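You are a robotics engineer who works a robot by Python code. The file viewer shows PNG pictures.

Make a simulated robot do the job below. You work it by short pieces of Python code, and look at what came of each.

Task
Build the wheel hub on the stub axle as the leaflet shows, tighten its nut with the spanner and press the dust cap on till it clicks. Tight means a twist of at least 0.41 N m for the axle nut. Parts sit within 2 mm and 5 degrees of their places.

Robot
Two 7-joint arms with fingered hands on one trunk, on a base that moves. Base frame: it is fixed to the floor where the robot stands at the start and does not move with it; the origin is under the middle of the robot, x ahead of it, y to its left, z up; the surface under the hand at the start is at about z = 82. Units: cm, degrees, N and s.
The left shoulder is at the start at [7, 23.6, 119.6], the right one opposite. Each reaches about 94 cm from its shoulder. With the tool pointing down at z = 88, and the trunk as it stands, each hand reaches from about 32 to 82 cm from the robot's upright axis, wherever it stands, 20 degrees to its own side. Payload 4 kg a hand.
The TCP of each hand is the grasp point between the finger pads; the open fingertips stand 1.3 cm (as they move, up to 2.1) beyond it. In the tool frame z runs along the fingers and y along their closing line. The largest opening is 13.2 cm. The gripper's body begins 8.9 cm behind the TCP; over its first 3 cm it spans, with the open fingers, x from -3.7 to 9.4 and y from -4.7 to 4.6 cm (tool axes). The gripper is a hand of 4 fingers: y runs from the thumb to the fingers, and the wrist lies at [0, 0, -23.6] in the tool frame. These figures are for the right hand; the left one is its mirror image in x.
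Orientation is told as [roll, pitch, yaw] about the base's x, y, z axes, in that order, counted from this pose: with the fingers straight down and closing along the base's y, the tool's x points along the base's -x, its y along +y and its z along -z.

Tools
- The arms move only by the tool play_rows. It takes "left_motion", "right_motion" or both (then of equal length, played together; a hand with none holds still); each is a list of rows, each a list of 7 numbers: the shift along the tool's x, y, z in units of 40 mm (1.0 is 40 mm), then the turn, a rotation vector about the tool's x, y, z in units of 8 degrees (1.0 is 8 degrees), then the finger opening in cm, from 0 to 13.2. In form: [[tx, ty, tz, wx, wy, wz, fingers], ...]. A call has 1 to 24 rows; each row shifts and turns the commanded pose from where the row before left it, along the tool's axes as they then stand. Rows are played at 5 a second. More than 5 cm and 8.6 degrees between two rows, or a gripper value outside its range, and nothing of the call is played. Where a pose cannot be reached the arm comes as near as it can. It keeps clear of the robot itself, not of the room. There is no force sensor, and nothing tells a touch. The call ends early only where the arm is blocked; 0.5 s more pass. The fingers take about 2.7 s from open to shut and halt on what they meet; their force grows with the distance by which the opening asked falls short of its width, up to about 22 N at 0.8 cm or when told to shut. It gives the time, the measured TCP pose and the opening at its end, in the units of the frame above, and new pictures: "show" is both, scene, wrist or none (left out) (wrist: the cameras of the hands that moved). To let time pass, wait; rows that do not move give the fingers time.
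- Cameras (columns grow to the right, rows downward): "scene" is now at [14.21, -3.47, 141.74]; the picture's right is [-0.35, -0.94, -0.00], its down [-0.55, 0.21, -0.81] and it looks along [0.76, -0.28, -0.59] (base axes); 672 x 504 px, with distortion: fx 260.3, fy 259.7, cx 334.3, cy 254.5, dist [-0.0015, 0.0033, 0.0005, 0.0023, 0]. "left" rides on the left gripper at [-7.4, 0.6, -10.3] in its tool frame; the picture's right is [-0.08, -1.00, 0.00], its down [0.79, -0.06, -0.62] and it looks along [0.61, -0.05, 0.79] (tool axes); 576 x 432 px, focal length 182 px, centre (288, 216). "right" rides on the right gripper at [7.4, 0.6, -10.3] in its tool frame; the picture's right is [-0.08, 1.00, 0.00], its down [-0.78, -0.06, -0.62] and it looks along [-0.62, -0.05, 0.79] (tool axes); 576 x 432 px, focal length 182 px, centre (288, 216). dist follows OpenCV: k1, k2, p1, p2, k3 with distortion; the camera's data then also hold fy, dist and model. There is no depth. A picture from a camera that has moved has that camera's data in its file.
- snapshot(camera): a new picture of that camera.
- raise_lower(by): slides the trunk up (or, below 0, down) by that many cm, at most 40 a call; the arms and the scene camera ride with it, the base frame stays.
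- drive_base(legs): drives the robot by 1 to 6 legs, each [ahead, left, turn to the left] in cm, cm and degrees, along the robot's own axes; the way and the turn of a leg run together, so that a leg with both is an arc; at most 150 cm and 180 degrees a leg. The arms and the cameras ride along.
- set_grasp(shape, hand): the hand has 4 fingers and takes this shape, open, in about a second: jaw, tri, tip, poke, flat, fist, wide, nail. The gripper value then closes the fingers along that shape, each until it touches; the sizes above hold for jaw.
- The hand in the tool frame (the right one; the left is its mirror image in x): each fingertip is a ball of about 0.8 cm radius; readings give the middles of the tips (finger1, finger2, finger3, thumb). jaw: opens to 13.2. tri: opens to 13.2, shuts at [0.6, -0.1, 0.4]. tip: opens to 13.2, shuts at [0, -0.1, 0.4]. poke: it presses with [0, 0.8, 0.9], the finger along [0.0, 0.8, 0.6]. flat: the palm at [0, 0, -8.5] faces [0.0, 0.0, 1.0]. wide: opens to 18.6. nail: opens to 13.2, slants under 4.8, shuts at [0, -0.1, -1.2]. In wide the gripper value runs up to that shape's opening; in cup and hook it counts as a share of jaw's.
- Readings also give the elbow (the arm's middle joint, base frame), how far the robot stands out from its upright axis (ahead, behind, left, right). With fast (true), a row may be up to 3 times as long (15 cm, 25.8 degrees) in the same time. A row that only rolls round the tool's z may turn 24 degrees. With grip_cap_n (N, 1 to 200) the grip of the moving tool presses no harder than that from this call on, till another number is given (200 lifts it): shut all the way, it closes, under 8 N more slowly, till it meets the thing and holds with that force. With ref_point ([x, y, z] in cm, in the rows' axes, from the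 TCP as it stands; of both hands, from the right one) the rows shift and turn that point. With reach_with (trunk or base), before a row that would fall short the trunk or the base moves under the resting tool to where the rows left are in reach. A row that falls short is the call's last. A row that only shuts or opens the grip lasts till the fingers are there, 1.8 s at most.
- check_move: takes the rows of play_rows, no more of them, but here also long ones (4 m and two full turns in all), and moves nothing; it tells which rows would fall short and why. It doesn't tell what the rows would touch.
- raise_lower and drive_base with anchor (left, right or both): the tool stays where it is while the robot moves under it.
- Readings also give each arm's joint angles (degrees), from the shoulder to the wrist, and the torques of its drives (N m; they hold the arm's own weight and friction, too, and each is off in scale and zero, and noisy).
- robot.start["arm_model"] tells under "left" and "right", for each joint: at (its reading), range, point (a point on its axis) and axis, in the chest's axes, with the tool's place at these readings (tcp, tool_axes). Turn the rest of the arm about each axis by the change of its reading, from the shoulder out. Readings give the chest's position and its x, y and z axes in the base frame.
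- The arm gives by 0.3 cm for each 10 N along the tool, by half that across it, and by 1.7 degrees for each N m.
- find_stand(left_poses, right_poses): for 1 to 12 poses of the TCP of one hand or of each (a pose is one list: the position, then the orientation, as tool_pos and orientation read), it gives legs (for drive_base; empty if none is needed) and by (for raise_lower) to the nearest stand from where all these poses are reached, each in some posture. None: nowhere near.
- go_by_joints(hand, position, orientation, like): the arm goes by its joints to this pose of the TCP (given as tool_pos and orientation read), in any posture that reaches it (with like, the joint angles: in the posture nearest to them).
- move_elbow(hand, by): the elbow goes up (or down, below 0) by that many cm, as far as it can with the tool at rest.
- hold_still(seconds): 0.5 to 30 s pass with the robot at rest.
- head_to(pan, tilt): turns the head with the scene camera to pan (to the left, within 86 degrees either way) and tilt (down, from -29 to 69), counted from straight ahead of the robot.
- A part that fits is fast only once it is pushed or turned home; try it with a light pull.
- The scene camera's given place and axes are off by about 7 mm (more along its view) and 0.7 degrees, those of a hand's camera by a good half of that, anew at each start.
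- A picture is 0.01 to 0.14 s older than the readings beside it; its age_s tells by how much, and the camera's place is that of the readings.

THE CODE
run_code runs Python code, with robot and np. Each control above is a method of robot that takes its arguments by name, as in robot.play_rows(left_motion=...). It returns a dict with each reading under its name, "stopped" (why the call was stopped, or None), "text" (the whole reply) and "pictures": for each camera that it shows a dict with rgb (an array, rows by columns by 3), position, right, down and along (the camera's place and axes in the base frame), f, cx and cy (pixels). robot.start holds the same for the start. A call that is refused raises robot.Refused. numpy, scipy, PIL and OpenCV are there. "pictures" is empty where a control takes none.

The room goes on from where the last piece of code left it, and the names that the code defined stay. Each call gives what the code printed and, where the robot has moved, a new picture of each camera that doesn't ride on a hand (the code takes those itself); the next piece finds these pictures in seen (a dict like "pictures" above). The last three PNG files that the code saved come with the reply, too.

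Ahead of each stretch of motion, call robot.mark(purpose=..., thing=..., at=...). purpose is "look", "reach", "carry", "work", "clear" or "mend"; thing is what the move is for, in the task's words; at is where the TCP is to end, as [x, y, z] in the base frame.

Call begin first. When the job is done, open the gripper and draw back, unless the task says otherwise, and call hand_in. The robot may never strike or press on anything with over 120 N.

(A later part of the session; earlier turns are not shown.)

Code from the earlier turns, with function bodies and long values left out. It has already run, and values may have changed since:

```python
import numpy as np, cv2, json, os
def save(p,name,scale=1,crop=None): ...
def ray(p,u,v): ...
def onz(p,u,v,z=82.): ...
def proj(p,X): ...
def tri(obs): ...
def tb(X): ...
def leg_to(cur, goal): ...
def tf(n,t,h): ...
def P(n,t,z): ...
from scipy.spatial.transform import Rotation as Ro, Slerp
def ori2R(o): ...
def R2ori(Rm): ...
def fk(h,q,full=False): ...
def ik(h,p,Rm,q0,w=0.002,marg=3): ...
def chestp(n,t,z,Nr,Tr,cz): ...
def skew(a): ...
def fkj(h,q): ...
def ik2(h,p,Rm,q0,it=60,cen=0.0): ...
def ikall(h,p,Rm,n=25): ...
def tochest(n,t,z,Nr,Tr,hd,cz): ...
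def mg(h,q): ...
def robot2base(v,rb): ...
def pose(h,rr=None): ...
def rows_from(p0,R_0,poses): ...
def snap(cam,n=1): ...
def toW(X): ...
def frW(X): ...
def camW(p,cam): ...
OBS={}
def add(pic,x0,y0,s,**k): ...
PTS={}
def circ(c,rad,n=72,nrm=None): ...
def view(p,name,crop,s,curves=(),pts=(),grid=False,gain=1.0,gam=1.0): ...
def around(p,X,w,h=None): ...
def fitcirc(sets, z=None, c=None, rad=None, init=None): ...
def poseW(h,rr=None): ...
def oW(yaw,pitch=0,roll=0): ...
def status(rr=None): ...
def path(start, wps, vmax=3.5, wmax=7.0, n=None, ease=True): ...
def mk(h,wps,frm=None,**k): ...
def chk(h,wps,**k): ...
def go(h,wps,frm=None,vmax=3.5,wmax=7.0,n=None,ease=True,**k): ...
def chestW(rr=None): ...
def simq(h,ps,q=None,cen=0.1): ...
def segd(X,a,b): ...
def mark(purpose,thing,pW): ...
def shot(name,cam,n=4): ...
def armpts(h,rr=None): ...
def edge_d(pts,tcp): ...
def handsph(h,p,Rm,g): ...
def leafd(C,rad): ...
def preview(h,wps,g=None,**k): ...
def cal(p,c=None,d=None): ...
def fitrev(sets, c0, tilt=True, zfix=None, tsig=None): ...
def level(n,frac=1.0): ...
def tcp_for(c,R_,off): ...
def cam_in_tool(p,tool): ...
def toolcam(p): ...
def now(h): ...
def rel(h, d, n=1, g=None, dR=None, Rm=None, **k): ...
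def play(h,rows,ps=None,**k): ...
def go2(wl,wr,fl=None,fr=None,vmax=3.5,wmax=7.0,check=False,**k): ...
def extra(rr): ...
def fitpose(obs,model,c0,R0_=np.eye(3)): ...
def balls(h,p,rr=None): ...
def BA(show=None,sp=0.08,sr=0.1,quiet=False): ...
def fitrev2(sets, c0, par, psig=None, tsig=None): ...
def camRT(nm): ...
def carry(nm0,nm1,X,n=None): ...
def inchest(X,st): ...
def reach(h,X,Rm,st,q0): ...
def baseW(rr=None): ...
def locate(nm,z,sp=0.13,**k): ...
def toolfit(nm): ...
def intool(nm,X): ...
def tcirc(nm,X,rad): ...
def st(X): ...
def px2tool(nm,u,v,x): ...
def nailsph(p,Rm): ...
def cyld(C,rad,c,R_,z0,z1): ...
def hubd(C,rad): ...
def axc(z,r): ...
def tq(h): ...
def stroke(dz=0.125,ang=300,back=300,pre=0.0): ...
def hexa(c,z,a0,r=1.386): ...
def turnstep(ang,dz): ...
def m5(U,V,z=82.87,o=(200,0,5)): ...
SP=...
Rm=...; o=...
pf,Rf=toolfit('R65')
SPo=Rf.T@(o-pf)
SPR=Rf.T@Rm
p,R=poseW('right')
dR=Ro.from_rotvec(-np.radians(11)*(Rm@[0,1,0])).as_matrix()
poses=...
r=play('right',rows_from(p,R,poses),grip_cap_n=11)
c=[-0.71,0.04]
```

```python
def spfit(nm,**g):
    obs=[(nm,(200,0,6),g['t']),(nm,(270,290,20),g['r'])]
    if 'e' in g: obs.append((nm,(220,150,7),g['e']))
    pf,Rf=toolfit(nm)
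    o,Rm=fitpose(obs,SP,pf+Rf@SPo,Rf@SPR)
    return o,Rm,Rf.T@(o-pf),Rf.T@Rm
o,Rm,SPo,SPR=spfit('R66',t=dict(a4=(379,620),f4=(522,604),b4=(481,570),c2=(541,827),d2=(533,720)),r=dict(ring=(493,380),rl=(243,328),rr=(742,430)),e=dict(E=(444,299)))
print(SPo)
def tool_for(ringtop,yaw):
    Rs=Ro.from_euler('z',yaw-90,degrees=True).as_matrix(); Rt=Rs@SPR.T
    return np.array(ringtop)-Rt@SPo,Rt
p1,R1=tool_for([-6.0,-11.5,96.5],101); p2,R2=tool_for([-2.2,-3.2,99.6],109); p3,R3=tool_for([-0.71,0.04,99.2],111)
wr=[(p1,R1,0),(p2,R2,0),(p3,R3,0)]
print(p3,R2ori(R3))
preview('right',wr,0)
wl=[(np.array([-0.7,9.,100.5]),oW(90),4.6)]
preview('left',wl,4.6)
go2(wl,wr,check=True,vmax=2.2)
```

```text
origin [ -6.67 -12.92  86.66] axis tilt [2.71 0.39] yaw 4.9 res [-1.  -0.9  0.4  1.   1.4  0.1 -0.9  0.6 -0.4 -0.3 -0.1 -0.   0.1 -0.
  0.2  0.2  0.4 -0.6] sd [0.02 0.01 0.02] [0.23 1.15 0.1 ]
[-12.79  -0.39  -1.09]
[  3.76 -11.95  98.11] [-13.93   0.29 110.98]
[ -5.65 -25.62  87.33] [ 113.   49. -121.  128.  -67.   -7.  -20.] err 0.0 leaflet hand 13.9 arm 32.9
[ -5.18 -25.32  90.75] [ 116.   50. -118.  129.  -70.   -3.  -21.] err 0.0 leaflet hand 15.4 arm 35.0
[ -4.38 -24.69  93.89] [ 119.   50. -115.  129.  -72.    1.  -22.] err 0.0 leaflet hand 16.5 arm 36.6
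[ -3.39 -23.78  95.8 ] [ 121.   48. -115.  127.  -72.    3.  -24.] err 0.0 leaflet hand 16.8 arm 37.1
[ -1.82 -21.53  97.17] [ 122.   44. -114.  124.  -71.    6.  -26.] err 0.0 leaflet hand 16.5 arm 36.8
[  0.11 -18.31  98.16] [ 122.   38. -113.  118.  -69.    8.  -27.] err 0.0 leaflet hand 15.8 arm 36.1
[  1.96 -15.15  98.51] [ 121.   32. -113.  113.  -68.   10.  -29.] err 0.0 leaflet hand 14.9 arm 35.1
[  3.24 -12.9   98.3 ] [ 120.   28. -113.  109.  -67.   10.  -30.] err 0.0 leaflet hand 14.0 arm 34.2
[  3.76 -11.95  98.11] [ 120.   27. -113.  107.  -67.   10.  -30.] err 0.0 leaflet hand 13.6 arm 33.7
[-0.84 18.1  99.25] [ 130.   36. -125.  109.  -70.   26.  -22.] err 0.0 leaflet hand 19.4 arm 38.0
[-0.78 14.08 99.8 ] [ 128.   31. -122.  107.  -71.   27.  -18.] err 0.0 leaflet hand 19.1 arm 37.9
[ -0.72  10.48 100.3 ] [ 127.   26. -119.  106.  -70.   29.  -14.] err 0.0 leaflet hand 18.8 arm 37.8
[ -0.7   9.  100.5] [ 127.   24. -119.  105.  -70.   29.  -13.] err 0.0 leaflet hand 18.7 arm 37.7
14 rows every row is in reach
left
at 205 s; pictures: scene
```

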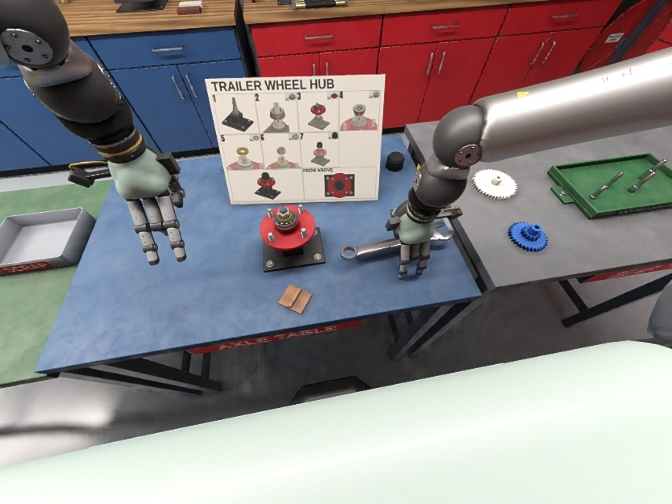

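```python
mark('carry','spanner',p3)
r=go2(wl,wr,vmax=1.9)
status();print(r['right_fingertips'],tq('right'))
shot('R67','right');shot('L67','left')
view('R67','a.png',(168,0,408,360),2.5)
view('R67','b.png',(260,270,330,340),14,gam=0.8)
view('L67','c.png',(210,200,370,330),6,gam=0.8)
```

```text
left [ -0.45   8.84 100.51] [ 0.3 -0.2 90. ] gap 4.41 q [128.7, 23.1, -120.8, 105.1, -67.7, 30.5, -12.0] elbow [-18.07  31.44 138.56]
right [  3.73 -11.75  97.99] [-14.2  -0.1 110.9] gap 1.54 q [120.1, 26.4, -113.1, 108.3, -65.6, 10.1, -28.7] elbow [-15.57 -39.41 134.57]
base [-51.93  -3.37] 0.2 chest z 119.45 t 209.2 stopped None
[[2.32, 7.83, 0.44], [-0.02, 1.59, -1.0], [-2.3, 7.8, 0.34], [-0.05, -1.93, -1.26]] [18.82 -0.11 11.18 -5.15  0.17 -0.33  0.08]
a.png origin 168 0 scale 2.5
b.png origin 260 270 scale 14
c.png origin 210 200 scale 6
at 209 s; pictures: scene, a.png, b.png, c.png
```

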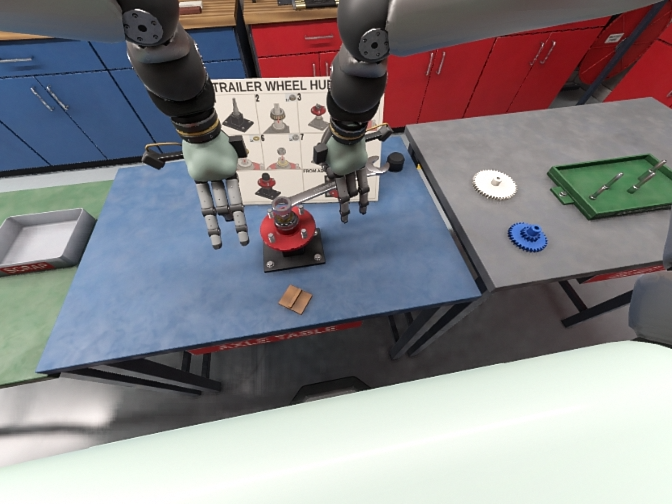

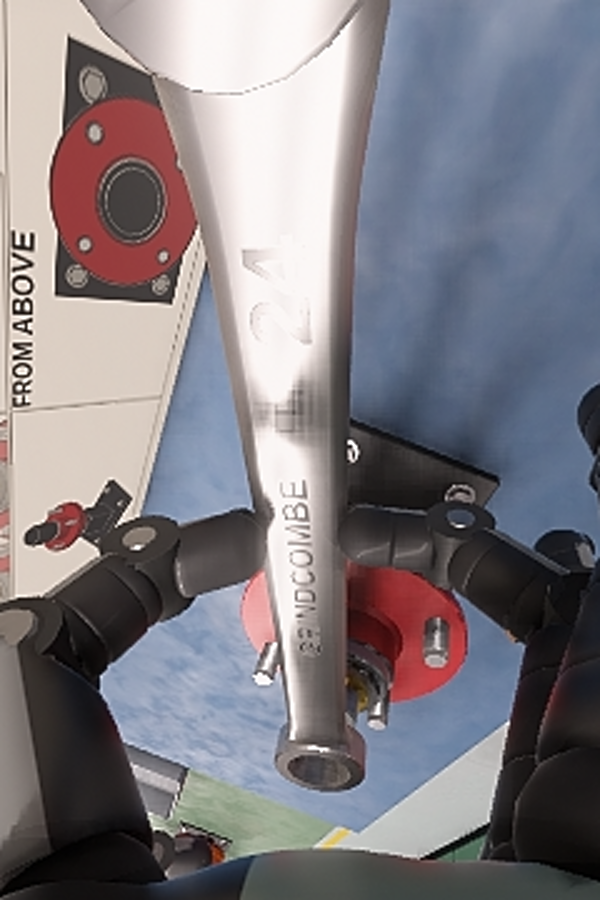

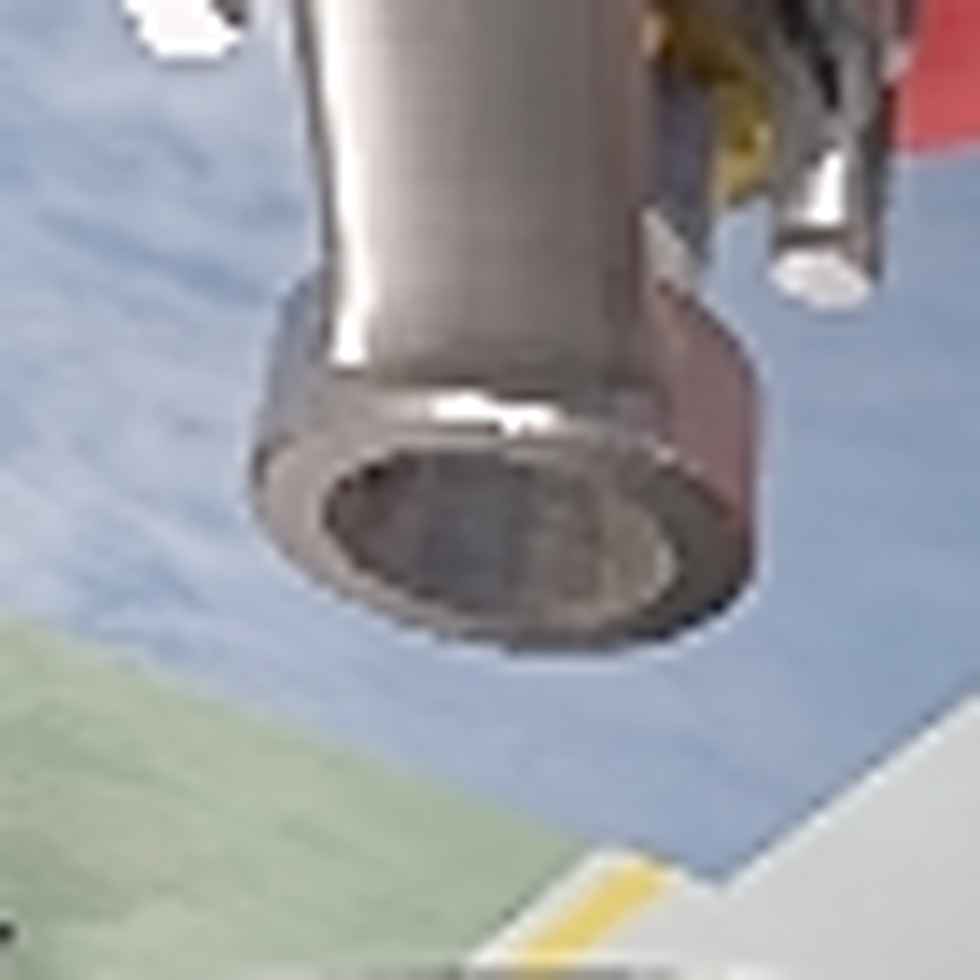

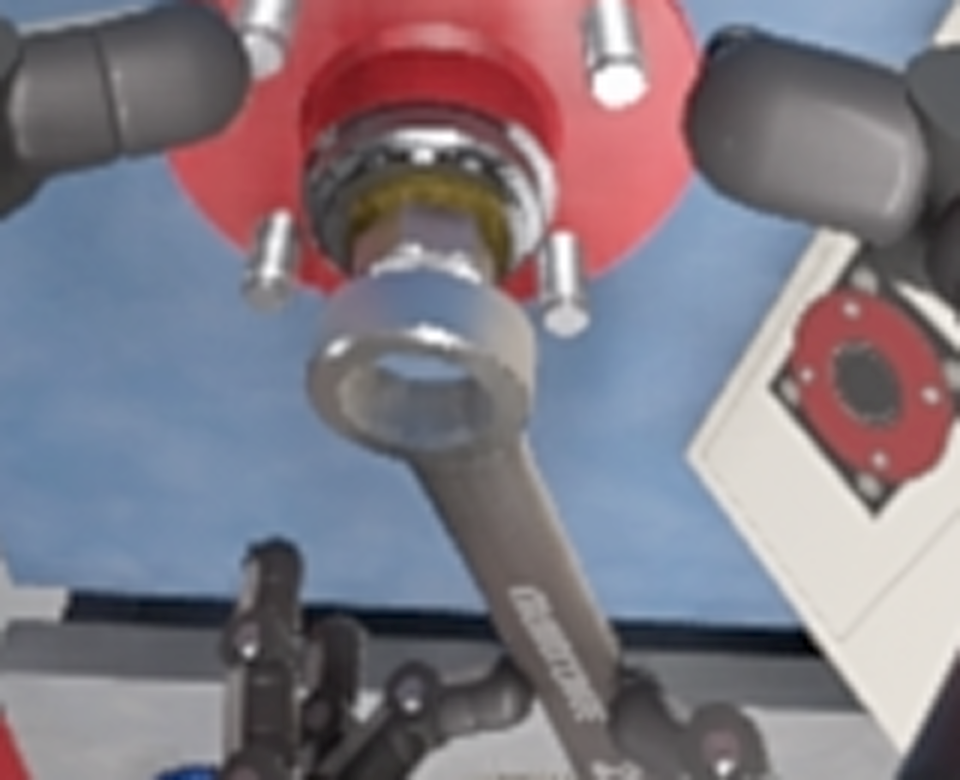

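```python
locate('L67',(210,200,6),hFL=(619,87),hFR=(567,321),hNR=(266,291),lBR=(688,457))
view('R67','a.png',(255,160,385,300),7,gam=0.8,pts=[PTS[k] for k in ['hNL','hFL','hFR','hNR','pFR','pNR']])
view('L67','c.png',(252,222,308,282),16,gam=0.8,curves=[hexa(c,96.6,111),circ(np.array([-0.71,0.04,99.2]),1.39),circ(np.array([-0.71,0.04,99.2]),1.98),circ(np.array([-0.71,0.04,97.95]),1.98)])
view('R67','b.png',(200,0,340,160),6,gam=1.6)
```

```text
L67 dp [ 0.09  0.01  0.03  0.03 -0.04 -0.06] res {'hFL': 0.4, 'hFR': 0.1, 'hNR': 1.6, 'lBR': 0.4}
a.png origin 255 160 scale 7
c.png origin 252 222 scale 16
b.png origin 200 0 scale 6
at 209 s; pictures: a.png, c.png, b.png
```

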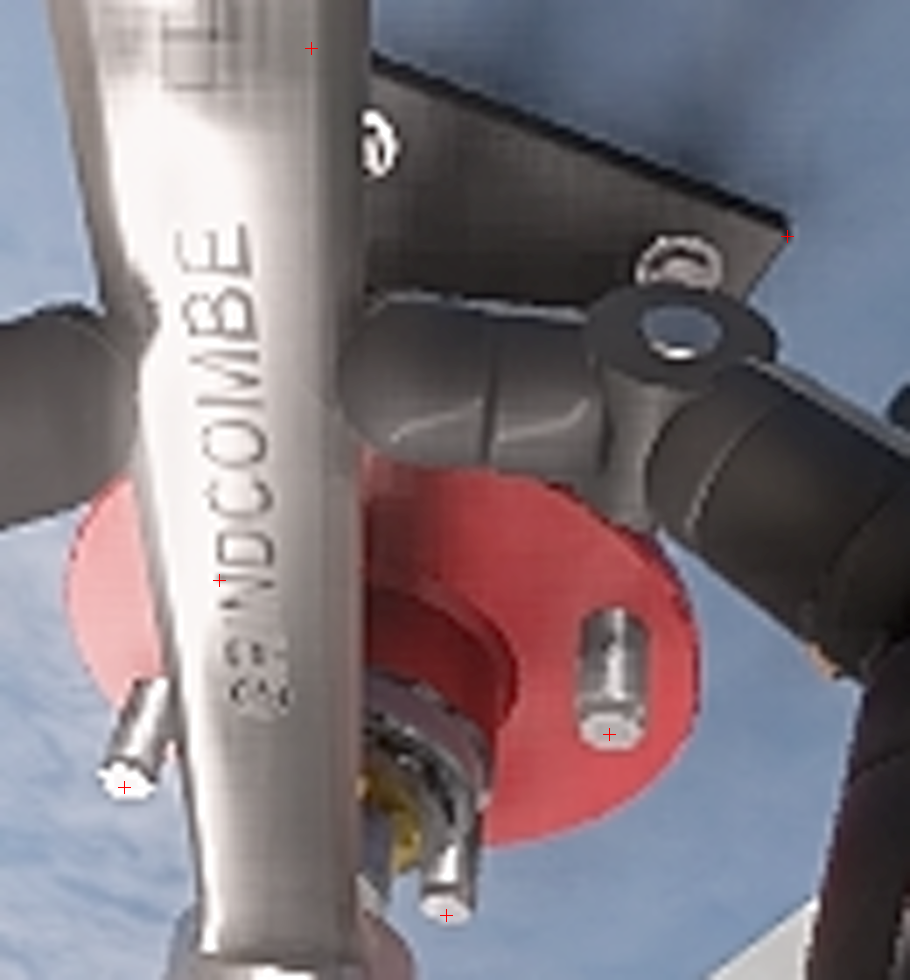

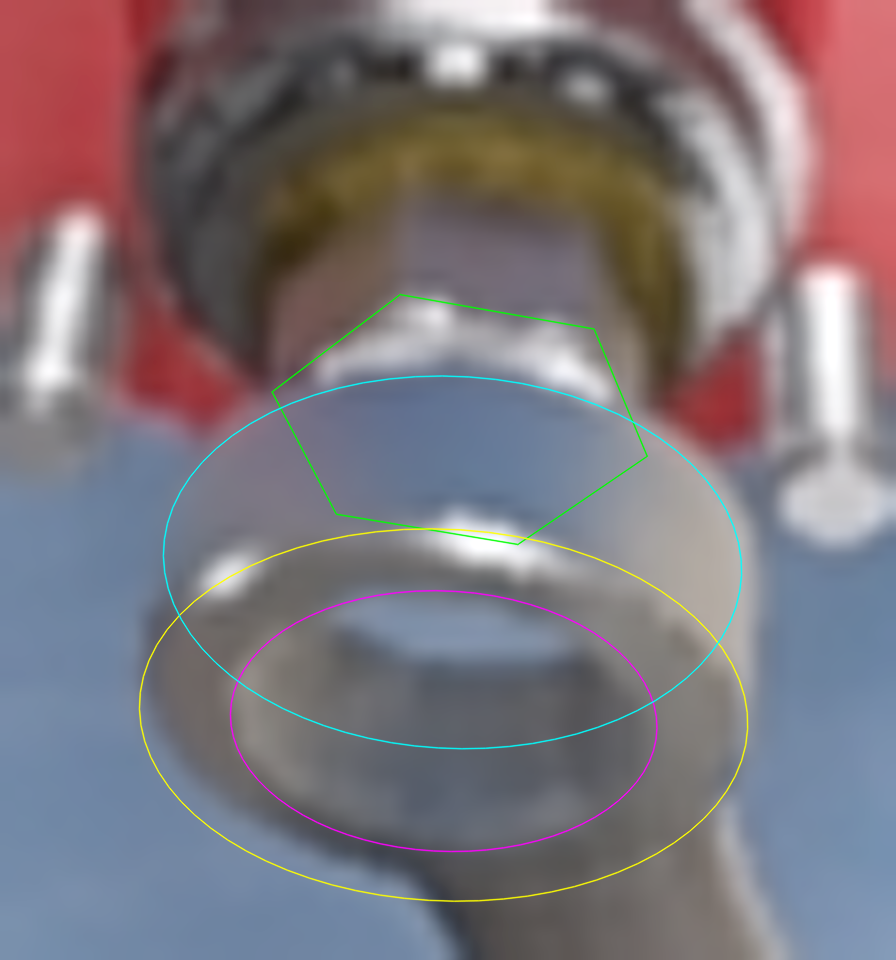

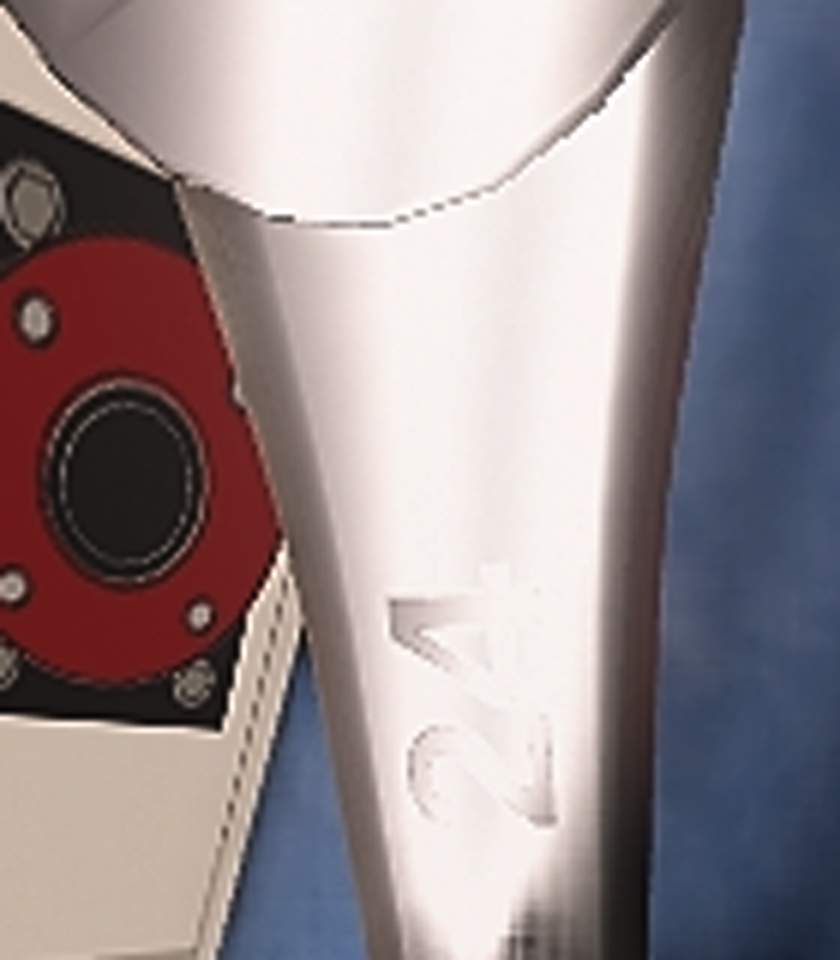

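```python
OBS.pop(('L67','hNR'),None)
locate('L67',(210,200,6),hFL=(619,87),hFR=(567,321),lBR=(688,457))
locate('R67',(255,160,7),hFL=(125,781),hNR=(611,729),hNL=(447,908),pNR=(790,229))
zr=(260,270,14);zl=(252,222,16)
sets=[('R67',zr,0,'ri',[(322,512),(345,473),(410,450),(490,452),(570,473),(640,512),(677,562),(650,605),(590,625),(500,622),(410,600),(350,560)]),
('R67',zr,'ch','ro',[(250,480),(280,555),(370,612),(480,650),(600,658),(690,635),(755,570)]),
('R67',zr,'h','ro',[(285,300),(320,265),(700,305),(745,350)]),
('L67',zl,0,'ri',[(225,690),(250,630),(330,592),(430,585),(540,610),(620,665),(650,730),(620,800),(540,845),(420,845),(310,805),(245,750)]),
('L67',zl,'ch','ro',[(137,660),(160,735),(225,810),(310,855),(390,875)]),
('L67',zl,'h','ro',[(190,450),(260,400),(340,372),(430,360),(530,372),(620,410),(700,460),(745,520)])]
cc,nn,pr=fitrev2(sets,[-0.7,0.04,99.1],dict(ri=1.36,ro=1.97,h=-1.2,ch=-0.08),psig=dict(ri=0.05,ro=0.05,h=0.1,ch=0.05))
cur=[circ(cc,pr['ri'],nrm=nn),circ(cc+pr['ch']*nn,pr['ro'],nrm=nn),circ(cc+pr['h']*nn,pr['ro'],nrm=nn),circ(cc+pr['h']*nn,pr['ri'],nrm=nn)]
view('R67','a.png',(260,270,330,340),14,gam=0.8,curves=cur+[hexa(c,96.55,111)])
view('L67','c.png',(252,222,308,282),16,gam=0.8,curves=cur+[hexa(c,96.55,111)])
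pf,Rf=toolfit('R67')
o,Rm=fitpose([('R67',(200,0,6),dict(a4=(390,618),b4=(494,564),c2=(556,826))),('R67',zr,dict(ring=(500,537),rl=(322,505),rr=(677,570))),('R67',(255,160,7),dict(E=(213,228),G=(260,716))),('L67',zl,dict(ring=(437,716))),('L67',(210,200,6),dict(G=(522,590)))],SP,pf+Rf@SPo,Rf@SPR)
```

```text
L67 dp [ 0.06 -0.03 -0.01  0.04 -0.03  0.01] res {'hFL': 0.1, 'hFR': 0.2, 'lBR': 0.3}
R67 dp [-0.01  0.1   0.04 -0.07 -0.02 -0.  ] res {'hFL': 0.0, 'hNR': 0.3, 'hNL': 0.2, 'pNR': 0.2}
centre [-0.77  0.14 99.18] tilt [-4.48 -1.34] {'ri': 1.397, 'ro': 1.986, 'h': -1.327, 'ch': -0.047} rms px 0.24 sd [0.01 0.01 0.01] [0.59 0.4 ]
a.png origin 260 270 scale 14
c.png origin 252 222 scale 16
origin [-0.79  0.35 99.12] axis tilt [-2.01 -0.56] yaw 20.6 res [-1.3 -1.6  1.6 -0.1 -1.2  0.6 -0.4  0.6 -0.2  0.7 -0.2  0.5 -0.1  0.1
  1.3  0.7  0.1 -1.5 -0.9 -1.9] sd [0.02 0.01 0.02] [0.44 1.1  0.09]
at 209 s; pictures: a.png, c.png
```

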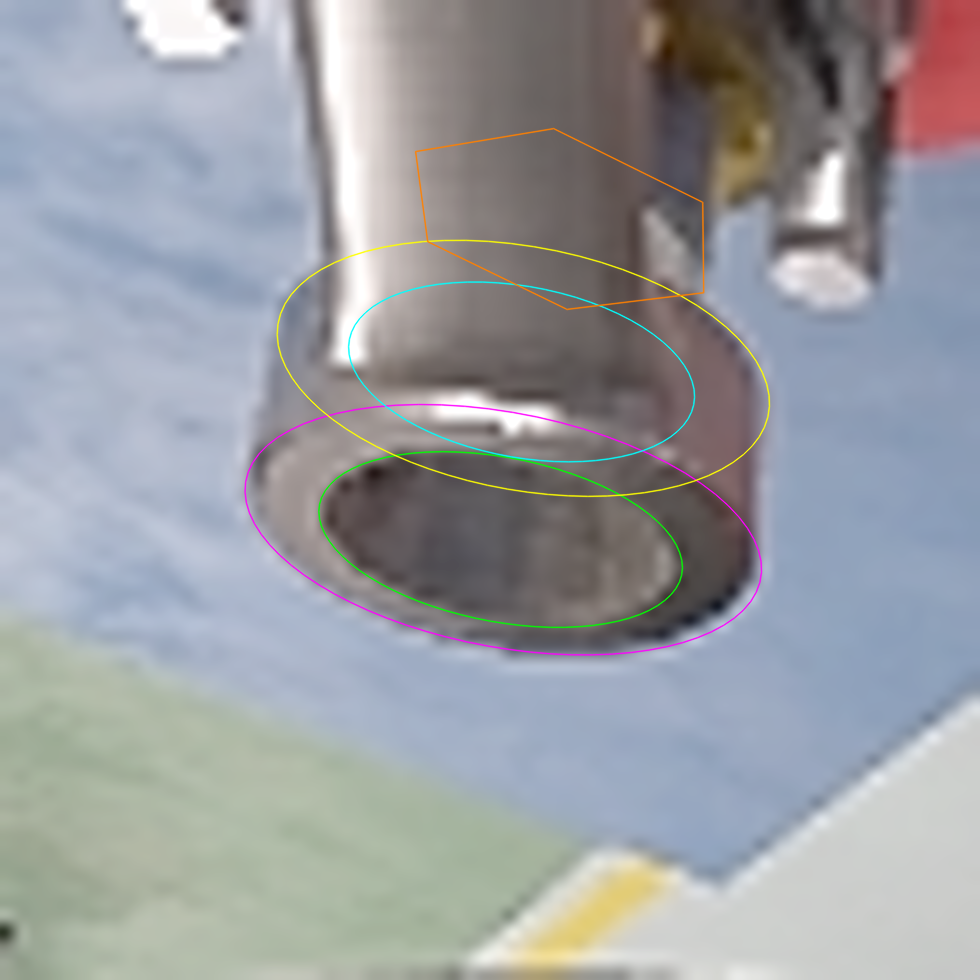

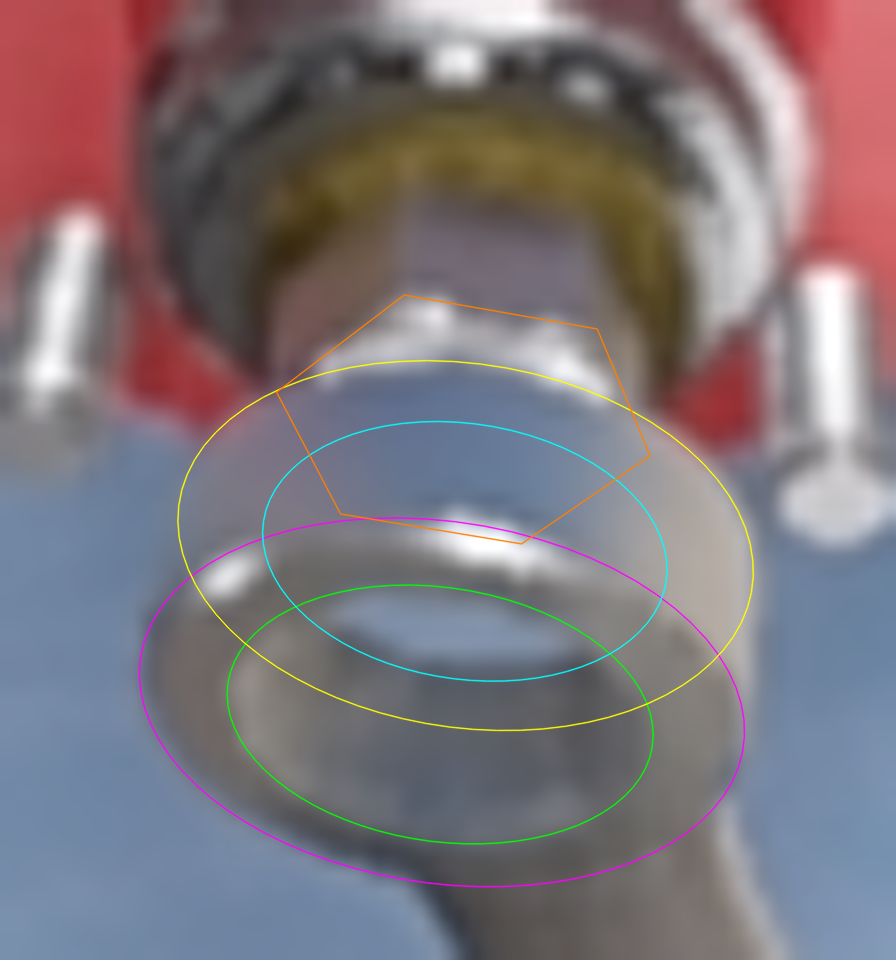

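```python
def ringmove(ringc,d,rv,n=3,g=0,ref='R67'):
    # move the spanner: shift d of point ringc, turn rv (deg, world) about it
    pf,Rf=toolfit(ref) if isinstance(ref,str) else ref
    poses=[]
    for s in np.linspace(0,1,n+1)[1:]:
        dR=Ro.from_rotvec(np.radians(rv)*s).as_matrix()
        poses.append((ringc+np.array(d)*s+dR@(pf-ringc),dR@Rf,g))
    return rows_from(pf,Rf,poses),poses[-1][0]
ax=np.array([np.cos(np.radians(111)),np.sin(np.radians(111)),0])
rv=ax*3.8
print(np.degrees((Ro.from_rotvec(np.radians(rv)).as_matrix()@nn)[:2]))
mid=cc-0.66*nn
rows,pe=ringmove(mid,[-0.71-mid[0],0.04-mid[1],-0.95],rv,n=4)
mark('carry','spanner',pe)
r=play('right',rows)
status();print(r['right_fingertips'],tq('right'))
shot('R68','right');shot('L68','left')
view('R68','a.png',(260,270,330,340),14,gam=0.8)
view('L68','c.png',(252,222,308,282),16,gam=0.8)
view('R68','b.png',(255,160,385,300),7,gam=0.8)
```

```text
[-0.92  0.02]
left [ -0.45   8.84 100.52] [ 0.3 -0.2 90. ] gap 4.41 q [128.7, 23.1, -120.8, 105.0, -67.7, 30.5, -12.0] elbow [-18.07  31.44 138.56]
right [  3.8  -11.71  97.29] [-10.6   0.2 111. ] gap 1.53 q [119.2, 24.2, -113.7, 104.8, -66.9, 13.4, -30.5] elbow [-15.01 -38.52 134.5 ]
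base [-51.93  -3.37] 0.2 chest z 119.45 t 210.5 stopped None
[[2.32, 7.83, 0.44], [-0.02, 1.59, -1.0], [-2.3, 7.8, 0.34], [-0.05, -1.93, -1.26]] [18.76 -0.37 10.81 -5.62  0.16 -0.32  0.06]
a.png origin 260 270 scale 14
c.png origin 252 222 scale 16
b.png origin 255 160 scale 7
at 210 s; pictures: scene, a.png, c.png, b.png
```

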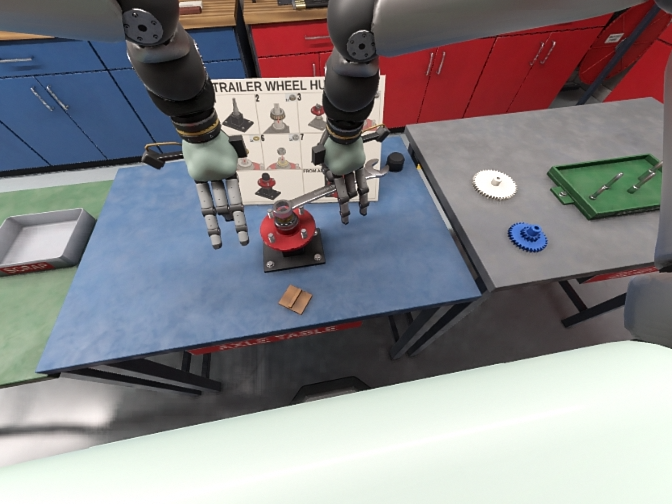

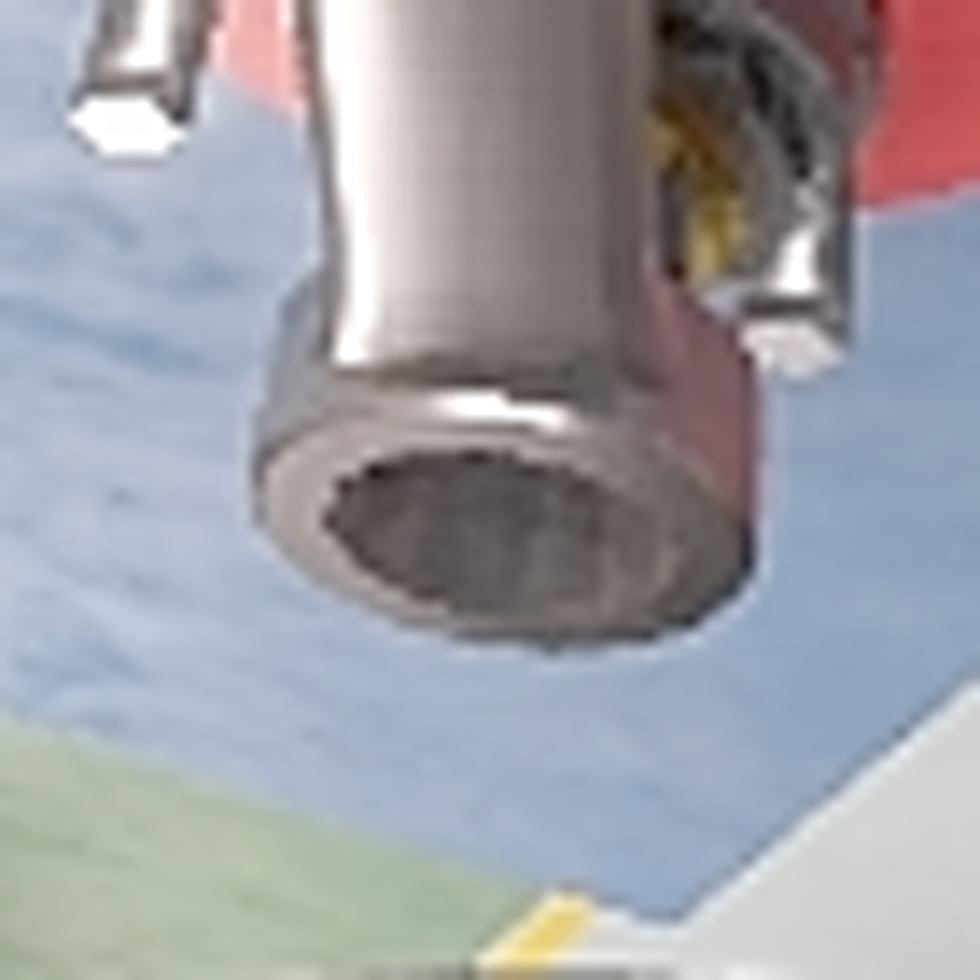

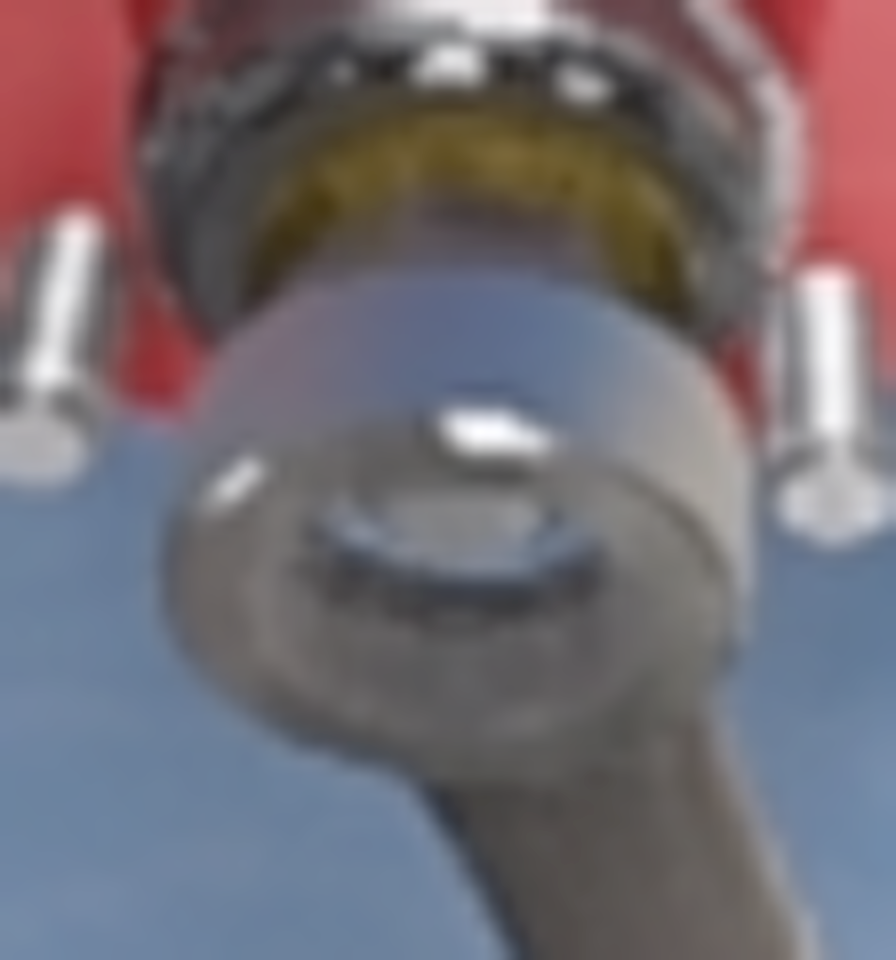

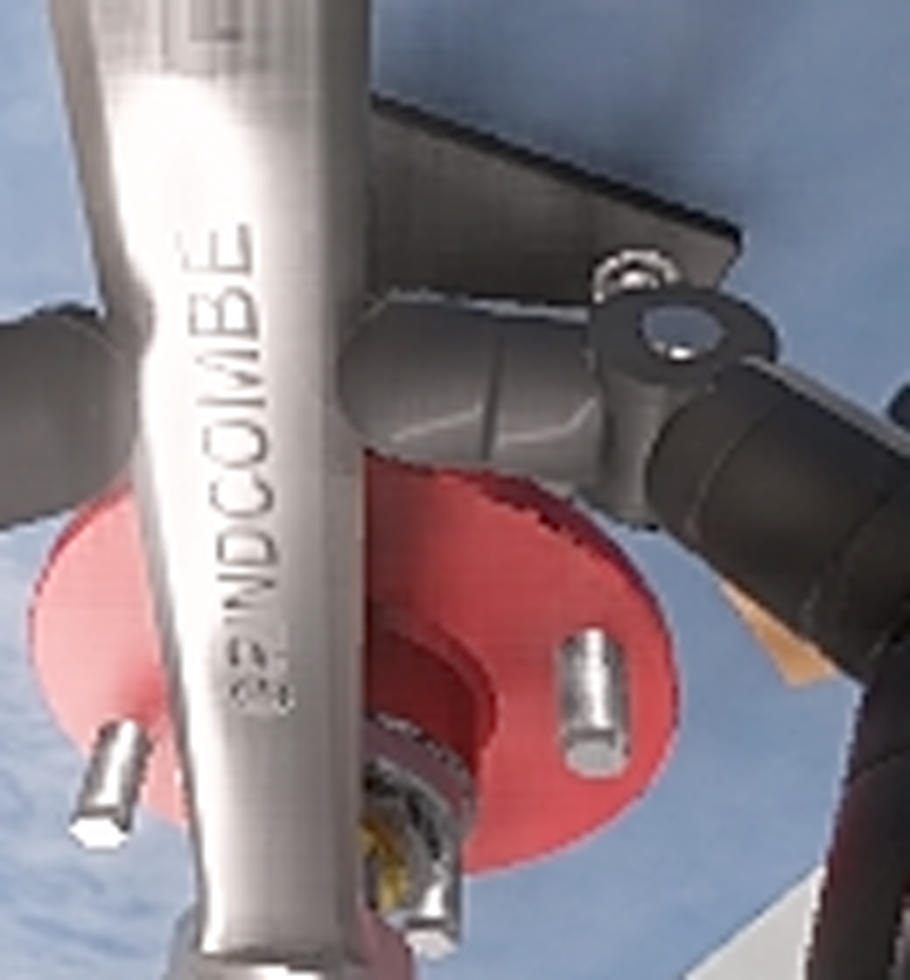

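```python
locate('L68',zl,hFR=(835,503),hNR=(33,450))
locate('R68',(255,160,7),hFL=(100,830),hNR=(597,753),hNL=(430,940),pNR=(740,246))
sets=[('R68',zr,0,'ri',[(322,512),(345,473),(410,450),(490,450),(570,473),(640,512),(677,562),(650,605),(590,622),(500,620),(410,598),(350,560)]),
('R68',zr,'ch','ro',[(250,480),(280,555),(370,612),(480,648),(600,655),(690,633),(755,570)]),
('R68',zr,'h','ro',[(285,300),(320,265),(700,305),(745,350)]),
('L68',zl,'ch','ro',[(160,570),(175,635),(235,705),(310,750),(400,778),(742,620)]),
('L68',zl,'h','ro',[(190,400),(250,320),(340,278),(450,260),(560,275),(660,322),(720,380),(750,460)])]
cc2,nn2,pr2=fitrev2(sets,[-0.7,0.04,98.2],pr,psig=dict(ri=0.02,ro=0.02,h=0.03,ch=0.02))
cur=[circ(cc2,pr['ri'],nrm=nn2),circ(cc2+pr['ch']*nn2,pr['ro'],nrm=nn2),circ(cc2+pr['h']*nn2,pr['ro'],nrm=nn2),circ(cc2+pr['h']*nn2,1.3,nrm=nn2)]
view('L68','c.png',(252,222,308,282),16,gam=0.8,curves=cur+[axc(97.27,0.71),hexa(c,95.45,111)])
print('bottom centre',cc2+pr['h']*nn2)
print(carry('R67','R68',cc,nn))
```

```text
L68 dp [ 0.1  -0.01  0.06  0.01  0.04 -0.  ] res {'hFR': 0.1, 'hNR': 0.2}
R68 dp [-0.08  0.06 -0.06 -0.02  0.   -0.  ] res {'hFL': 0.1, 'hNR': 0.3, 'hNL': 0.3, 'pNR': 0.2}
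centre [-0.67  0.18 98.37] tilt [-1.52 -0.6 ] {'ri': 1.384, 'ro': 1.978, 'h': -1.341, 'ch': -0.048} rms px 0.17 sd [0.01 0.02 0.01] [0.66 0.52]
c.png origin 252 222 scale 16
bottom centre [-0.63  0.19 97.05]
(array([-0.66,  0.01, 98.46]), array([-0.02,  0.01,  1.  ]))
at 210 s; pictures: c.png
```

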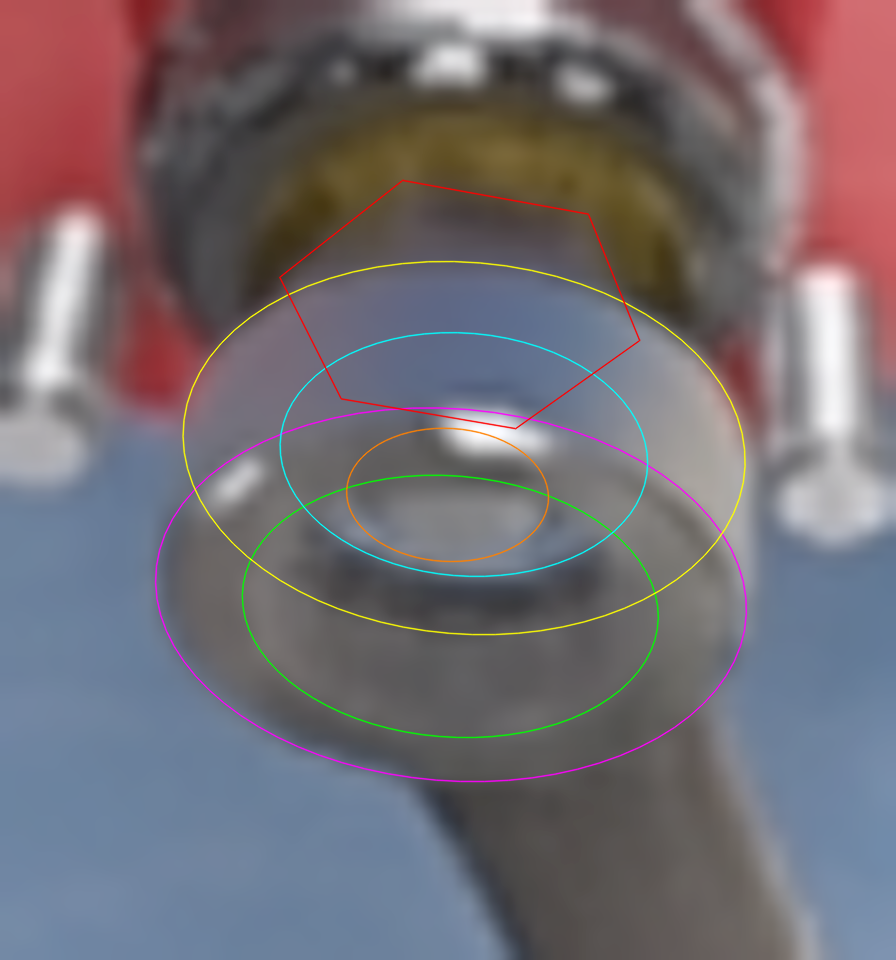

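```python
p,R=poseW('right')
mark('carry','spanner',p+[0,0,-0.8])
r=play('right',rel('right',[-0.03,-0.04,-0.3],n=1)+rel('right',[0,0,-0.5],n=2))
status();print(r['right_fingertips'],tq('right'))
shot('R69','right');shot('L69','left')
view('R69','a.png',(260,270,330,340),14,gam=0.8)
view('L69','c.png',(252,222,308,282),16,gam=0.8)
view('R69','b.png',(255,160,385,300),7,gam=0.8)
```

```text
left [ -0.44   8.85 100.52] [ 0.3 -0.2 90. ] gap 4.41 q [128.7, 23.1, -120.8, 105.0, -67.7, 30.5, -12.0] elbow [-18.07  31.44 138.56]
right [  3.76 -11.85  96.24] [-10.6   0.2 111. ] gap 1.53 q [118.3, 24.4, -114.1, 105.0, -66.4, 12.3, -30.4] elbow [-15.08 -38.61 134.01]
base [-51.93  -3.37] 0.2 chest z 119.45 t 211.3 stopped None
[[2.32, 7.83, 0.44], [-0.02, 1.59, -1.0], [-2.3, 7.8, 0.34], [-0.05, -1.93, -1.26]] [19.18  0.27 10.94 -4.71  0.08 -0.33  0.1 ]
a.png origin 260 270 scale 14
c.png origin 252 222 scale 16
b.png origin 255 160 scale 7
at 211 s; pictures: scene, a.png, c.png, b.png
```

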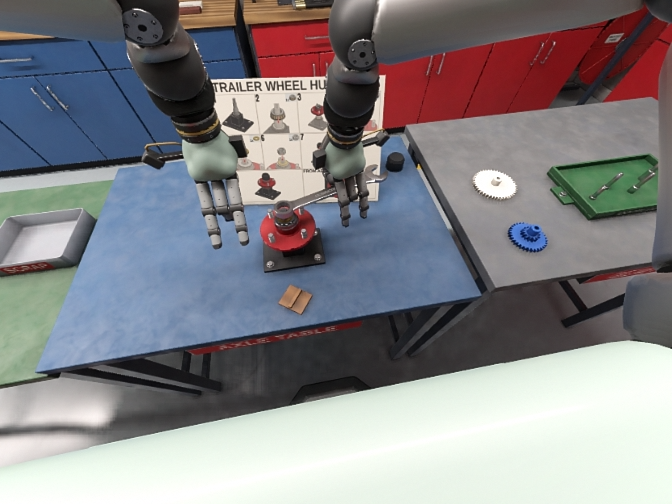

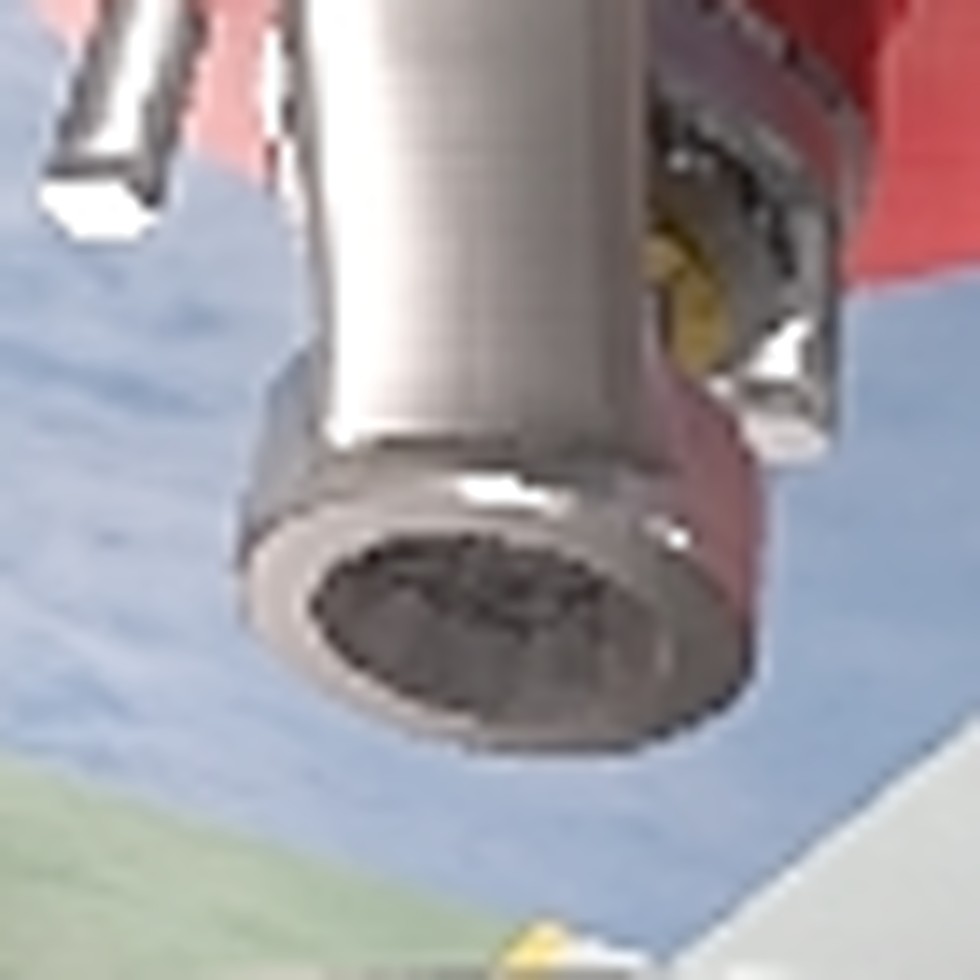

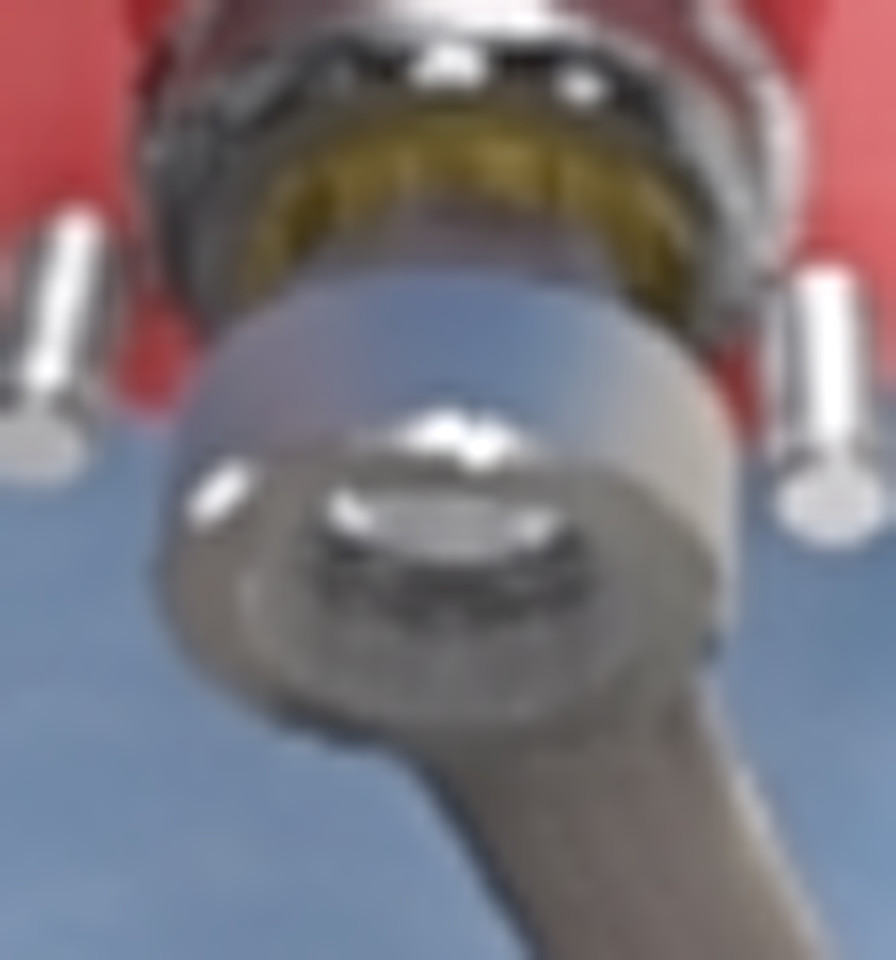

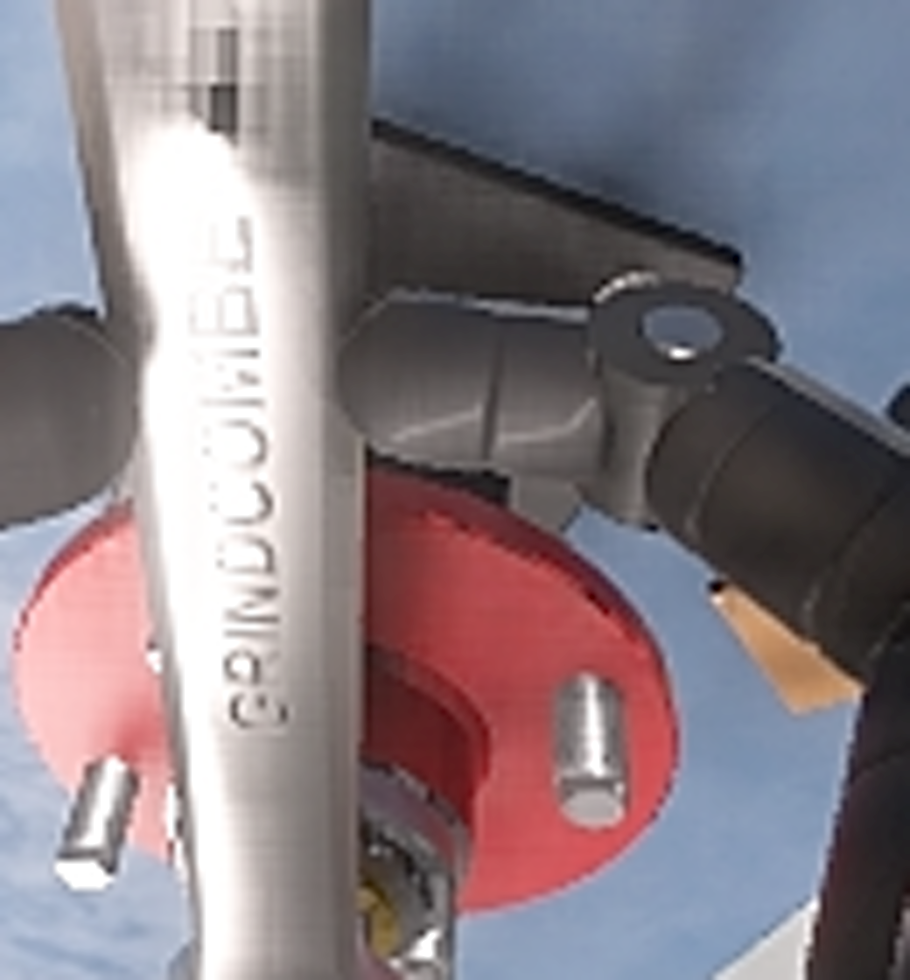

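```python
locate('L69',zl,hFR=(832,503),hNR=(33,450))
locate('R69',(255,160,7),hFL=(83,868),hNR=(594,803),hNL=(255*7*0+(260+787/14-255)*7,(270+435/14-160)*7),pNR=(742,272))
sets=[('R69',zr,0,'ri',[(308,605),(330,565),(400,535),(480,533),(560,555),(635,600),(672,660),(645,700),(580,718),(490,712),(400,688),(335,648)]),
('R69',zr,'ch','ro',[(240,580),(275,650),(365,712),(470,748),(590,757),(690,728),(755,665)]),
('R69',zr,'h','ro',[(270,390),(320,345),(700,385),(750,440)]),
('L69',zl,'ch','ro',[(152,570),(168,635),(225,700),(300,738),(385,762),(728,630)]),
('L69',zl,'h','ro',[(175,400),(235,325),(325,280),(440,262),(550,275),(645,320),(705,380),(738,460)])]
cc3,nn3,pr3=fitrev2(sets,[-0.7,0.04,98.2],pr,psig=dict(ri=0.02,ro=0.02,h=0.03,ch=0.02))
cur=[circ(cc3,pr['ri'],nrm=nn3),circ(cc3+pr['ch']*nn3,pr['ro'],nrm=nn3),circ(cc3+pr['h']*nn3,pr['ro'],nrm=nn3),circ(cc3+pr['h']*nn3,1.3,nrm=nn3)]
view('L69','c.png',(252,222,308,282),16,gam=0.8,curves=cur+[axc(97.27,0.71),hexa(c,95.45,111)])
view('R69','a.png',(260,270,330,340),14,gam=0.6,curves=cur+[axc(97.27,0.71)])
print('bottom centre',cc3+pr['h']*nn3); print(toolfit('R69')[0],toolfit('R68')[0])
shot('S69','scene'); view('S69','b.png',(255,180,335,240),12)
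```

```text
L69 dp [ 0.11 -0.    0.04  0.    0.04 -0.01] res {'hFR': 0.1, 'hNR': 0.2}
R69 dp [-0.02  0.15  0.04 -0.02  0.   -0.01] res {'hFL': 0.6, 'hNR': 0.2, 'hNL': 0.4, 'pNR': 0.2}
centre [-0.73  0.   98.19] tilt [-0.62 -2.63] {'ri': 1.38, 'ro': 1.982, 'h': -1.333, 'ch': -0.043} rms px 0.24 sd [0.01 0.02 0.01] [0.65 0.5 ]
c.png origin 252 222 scale 16
a.png origin 260 270 scale 14
bottom centre [-0.72  0.06 96.87]
[  3.78 -11.86  96.43] [  3.79 -11.72  97.3 ]
b.png origin 255 180 scale 12
at 211 s; pictures: c.png, a.png, b.png
```

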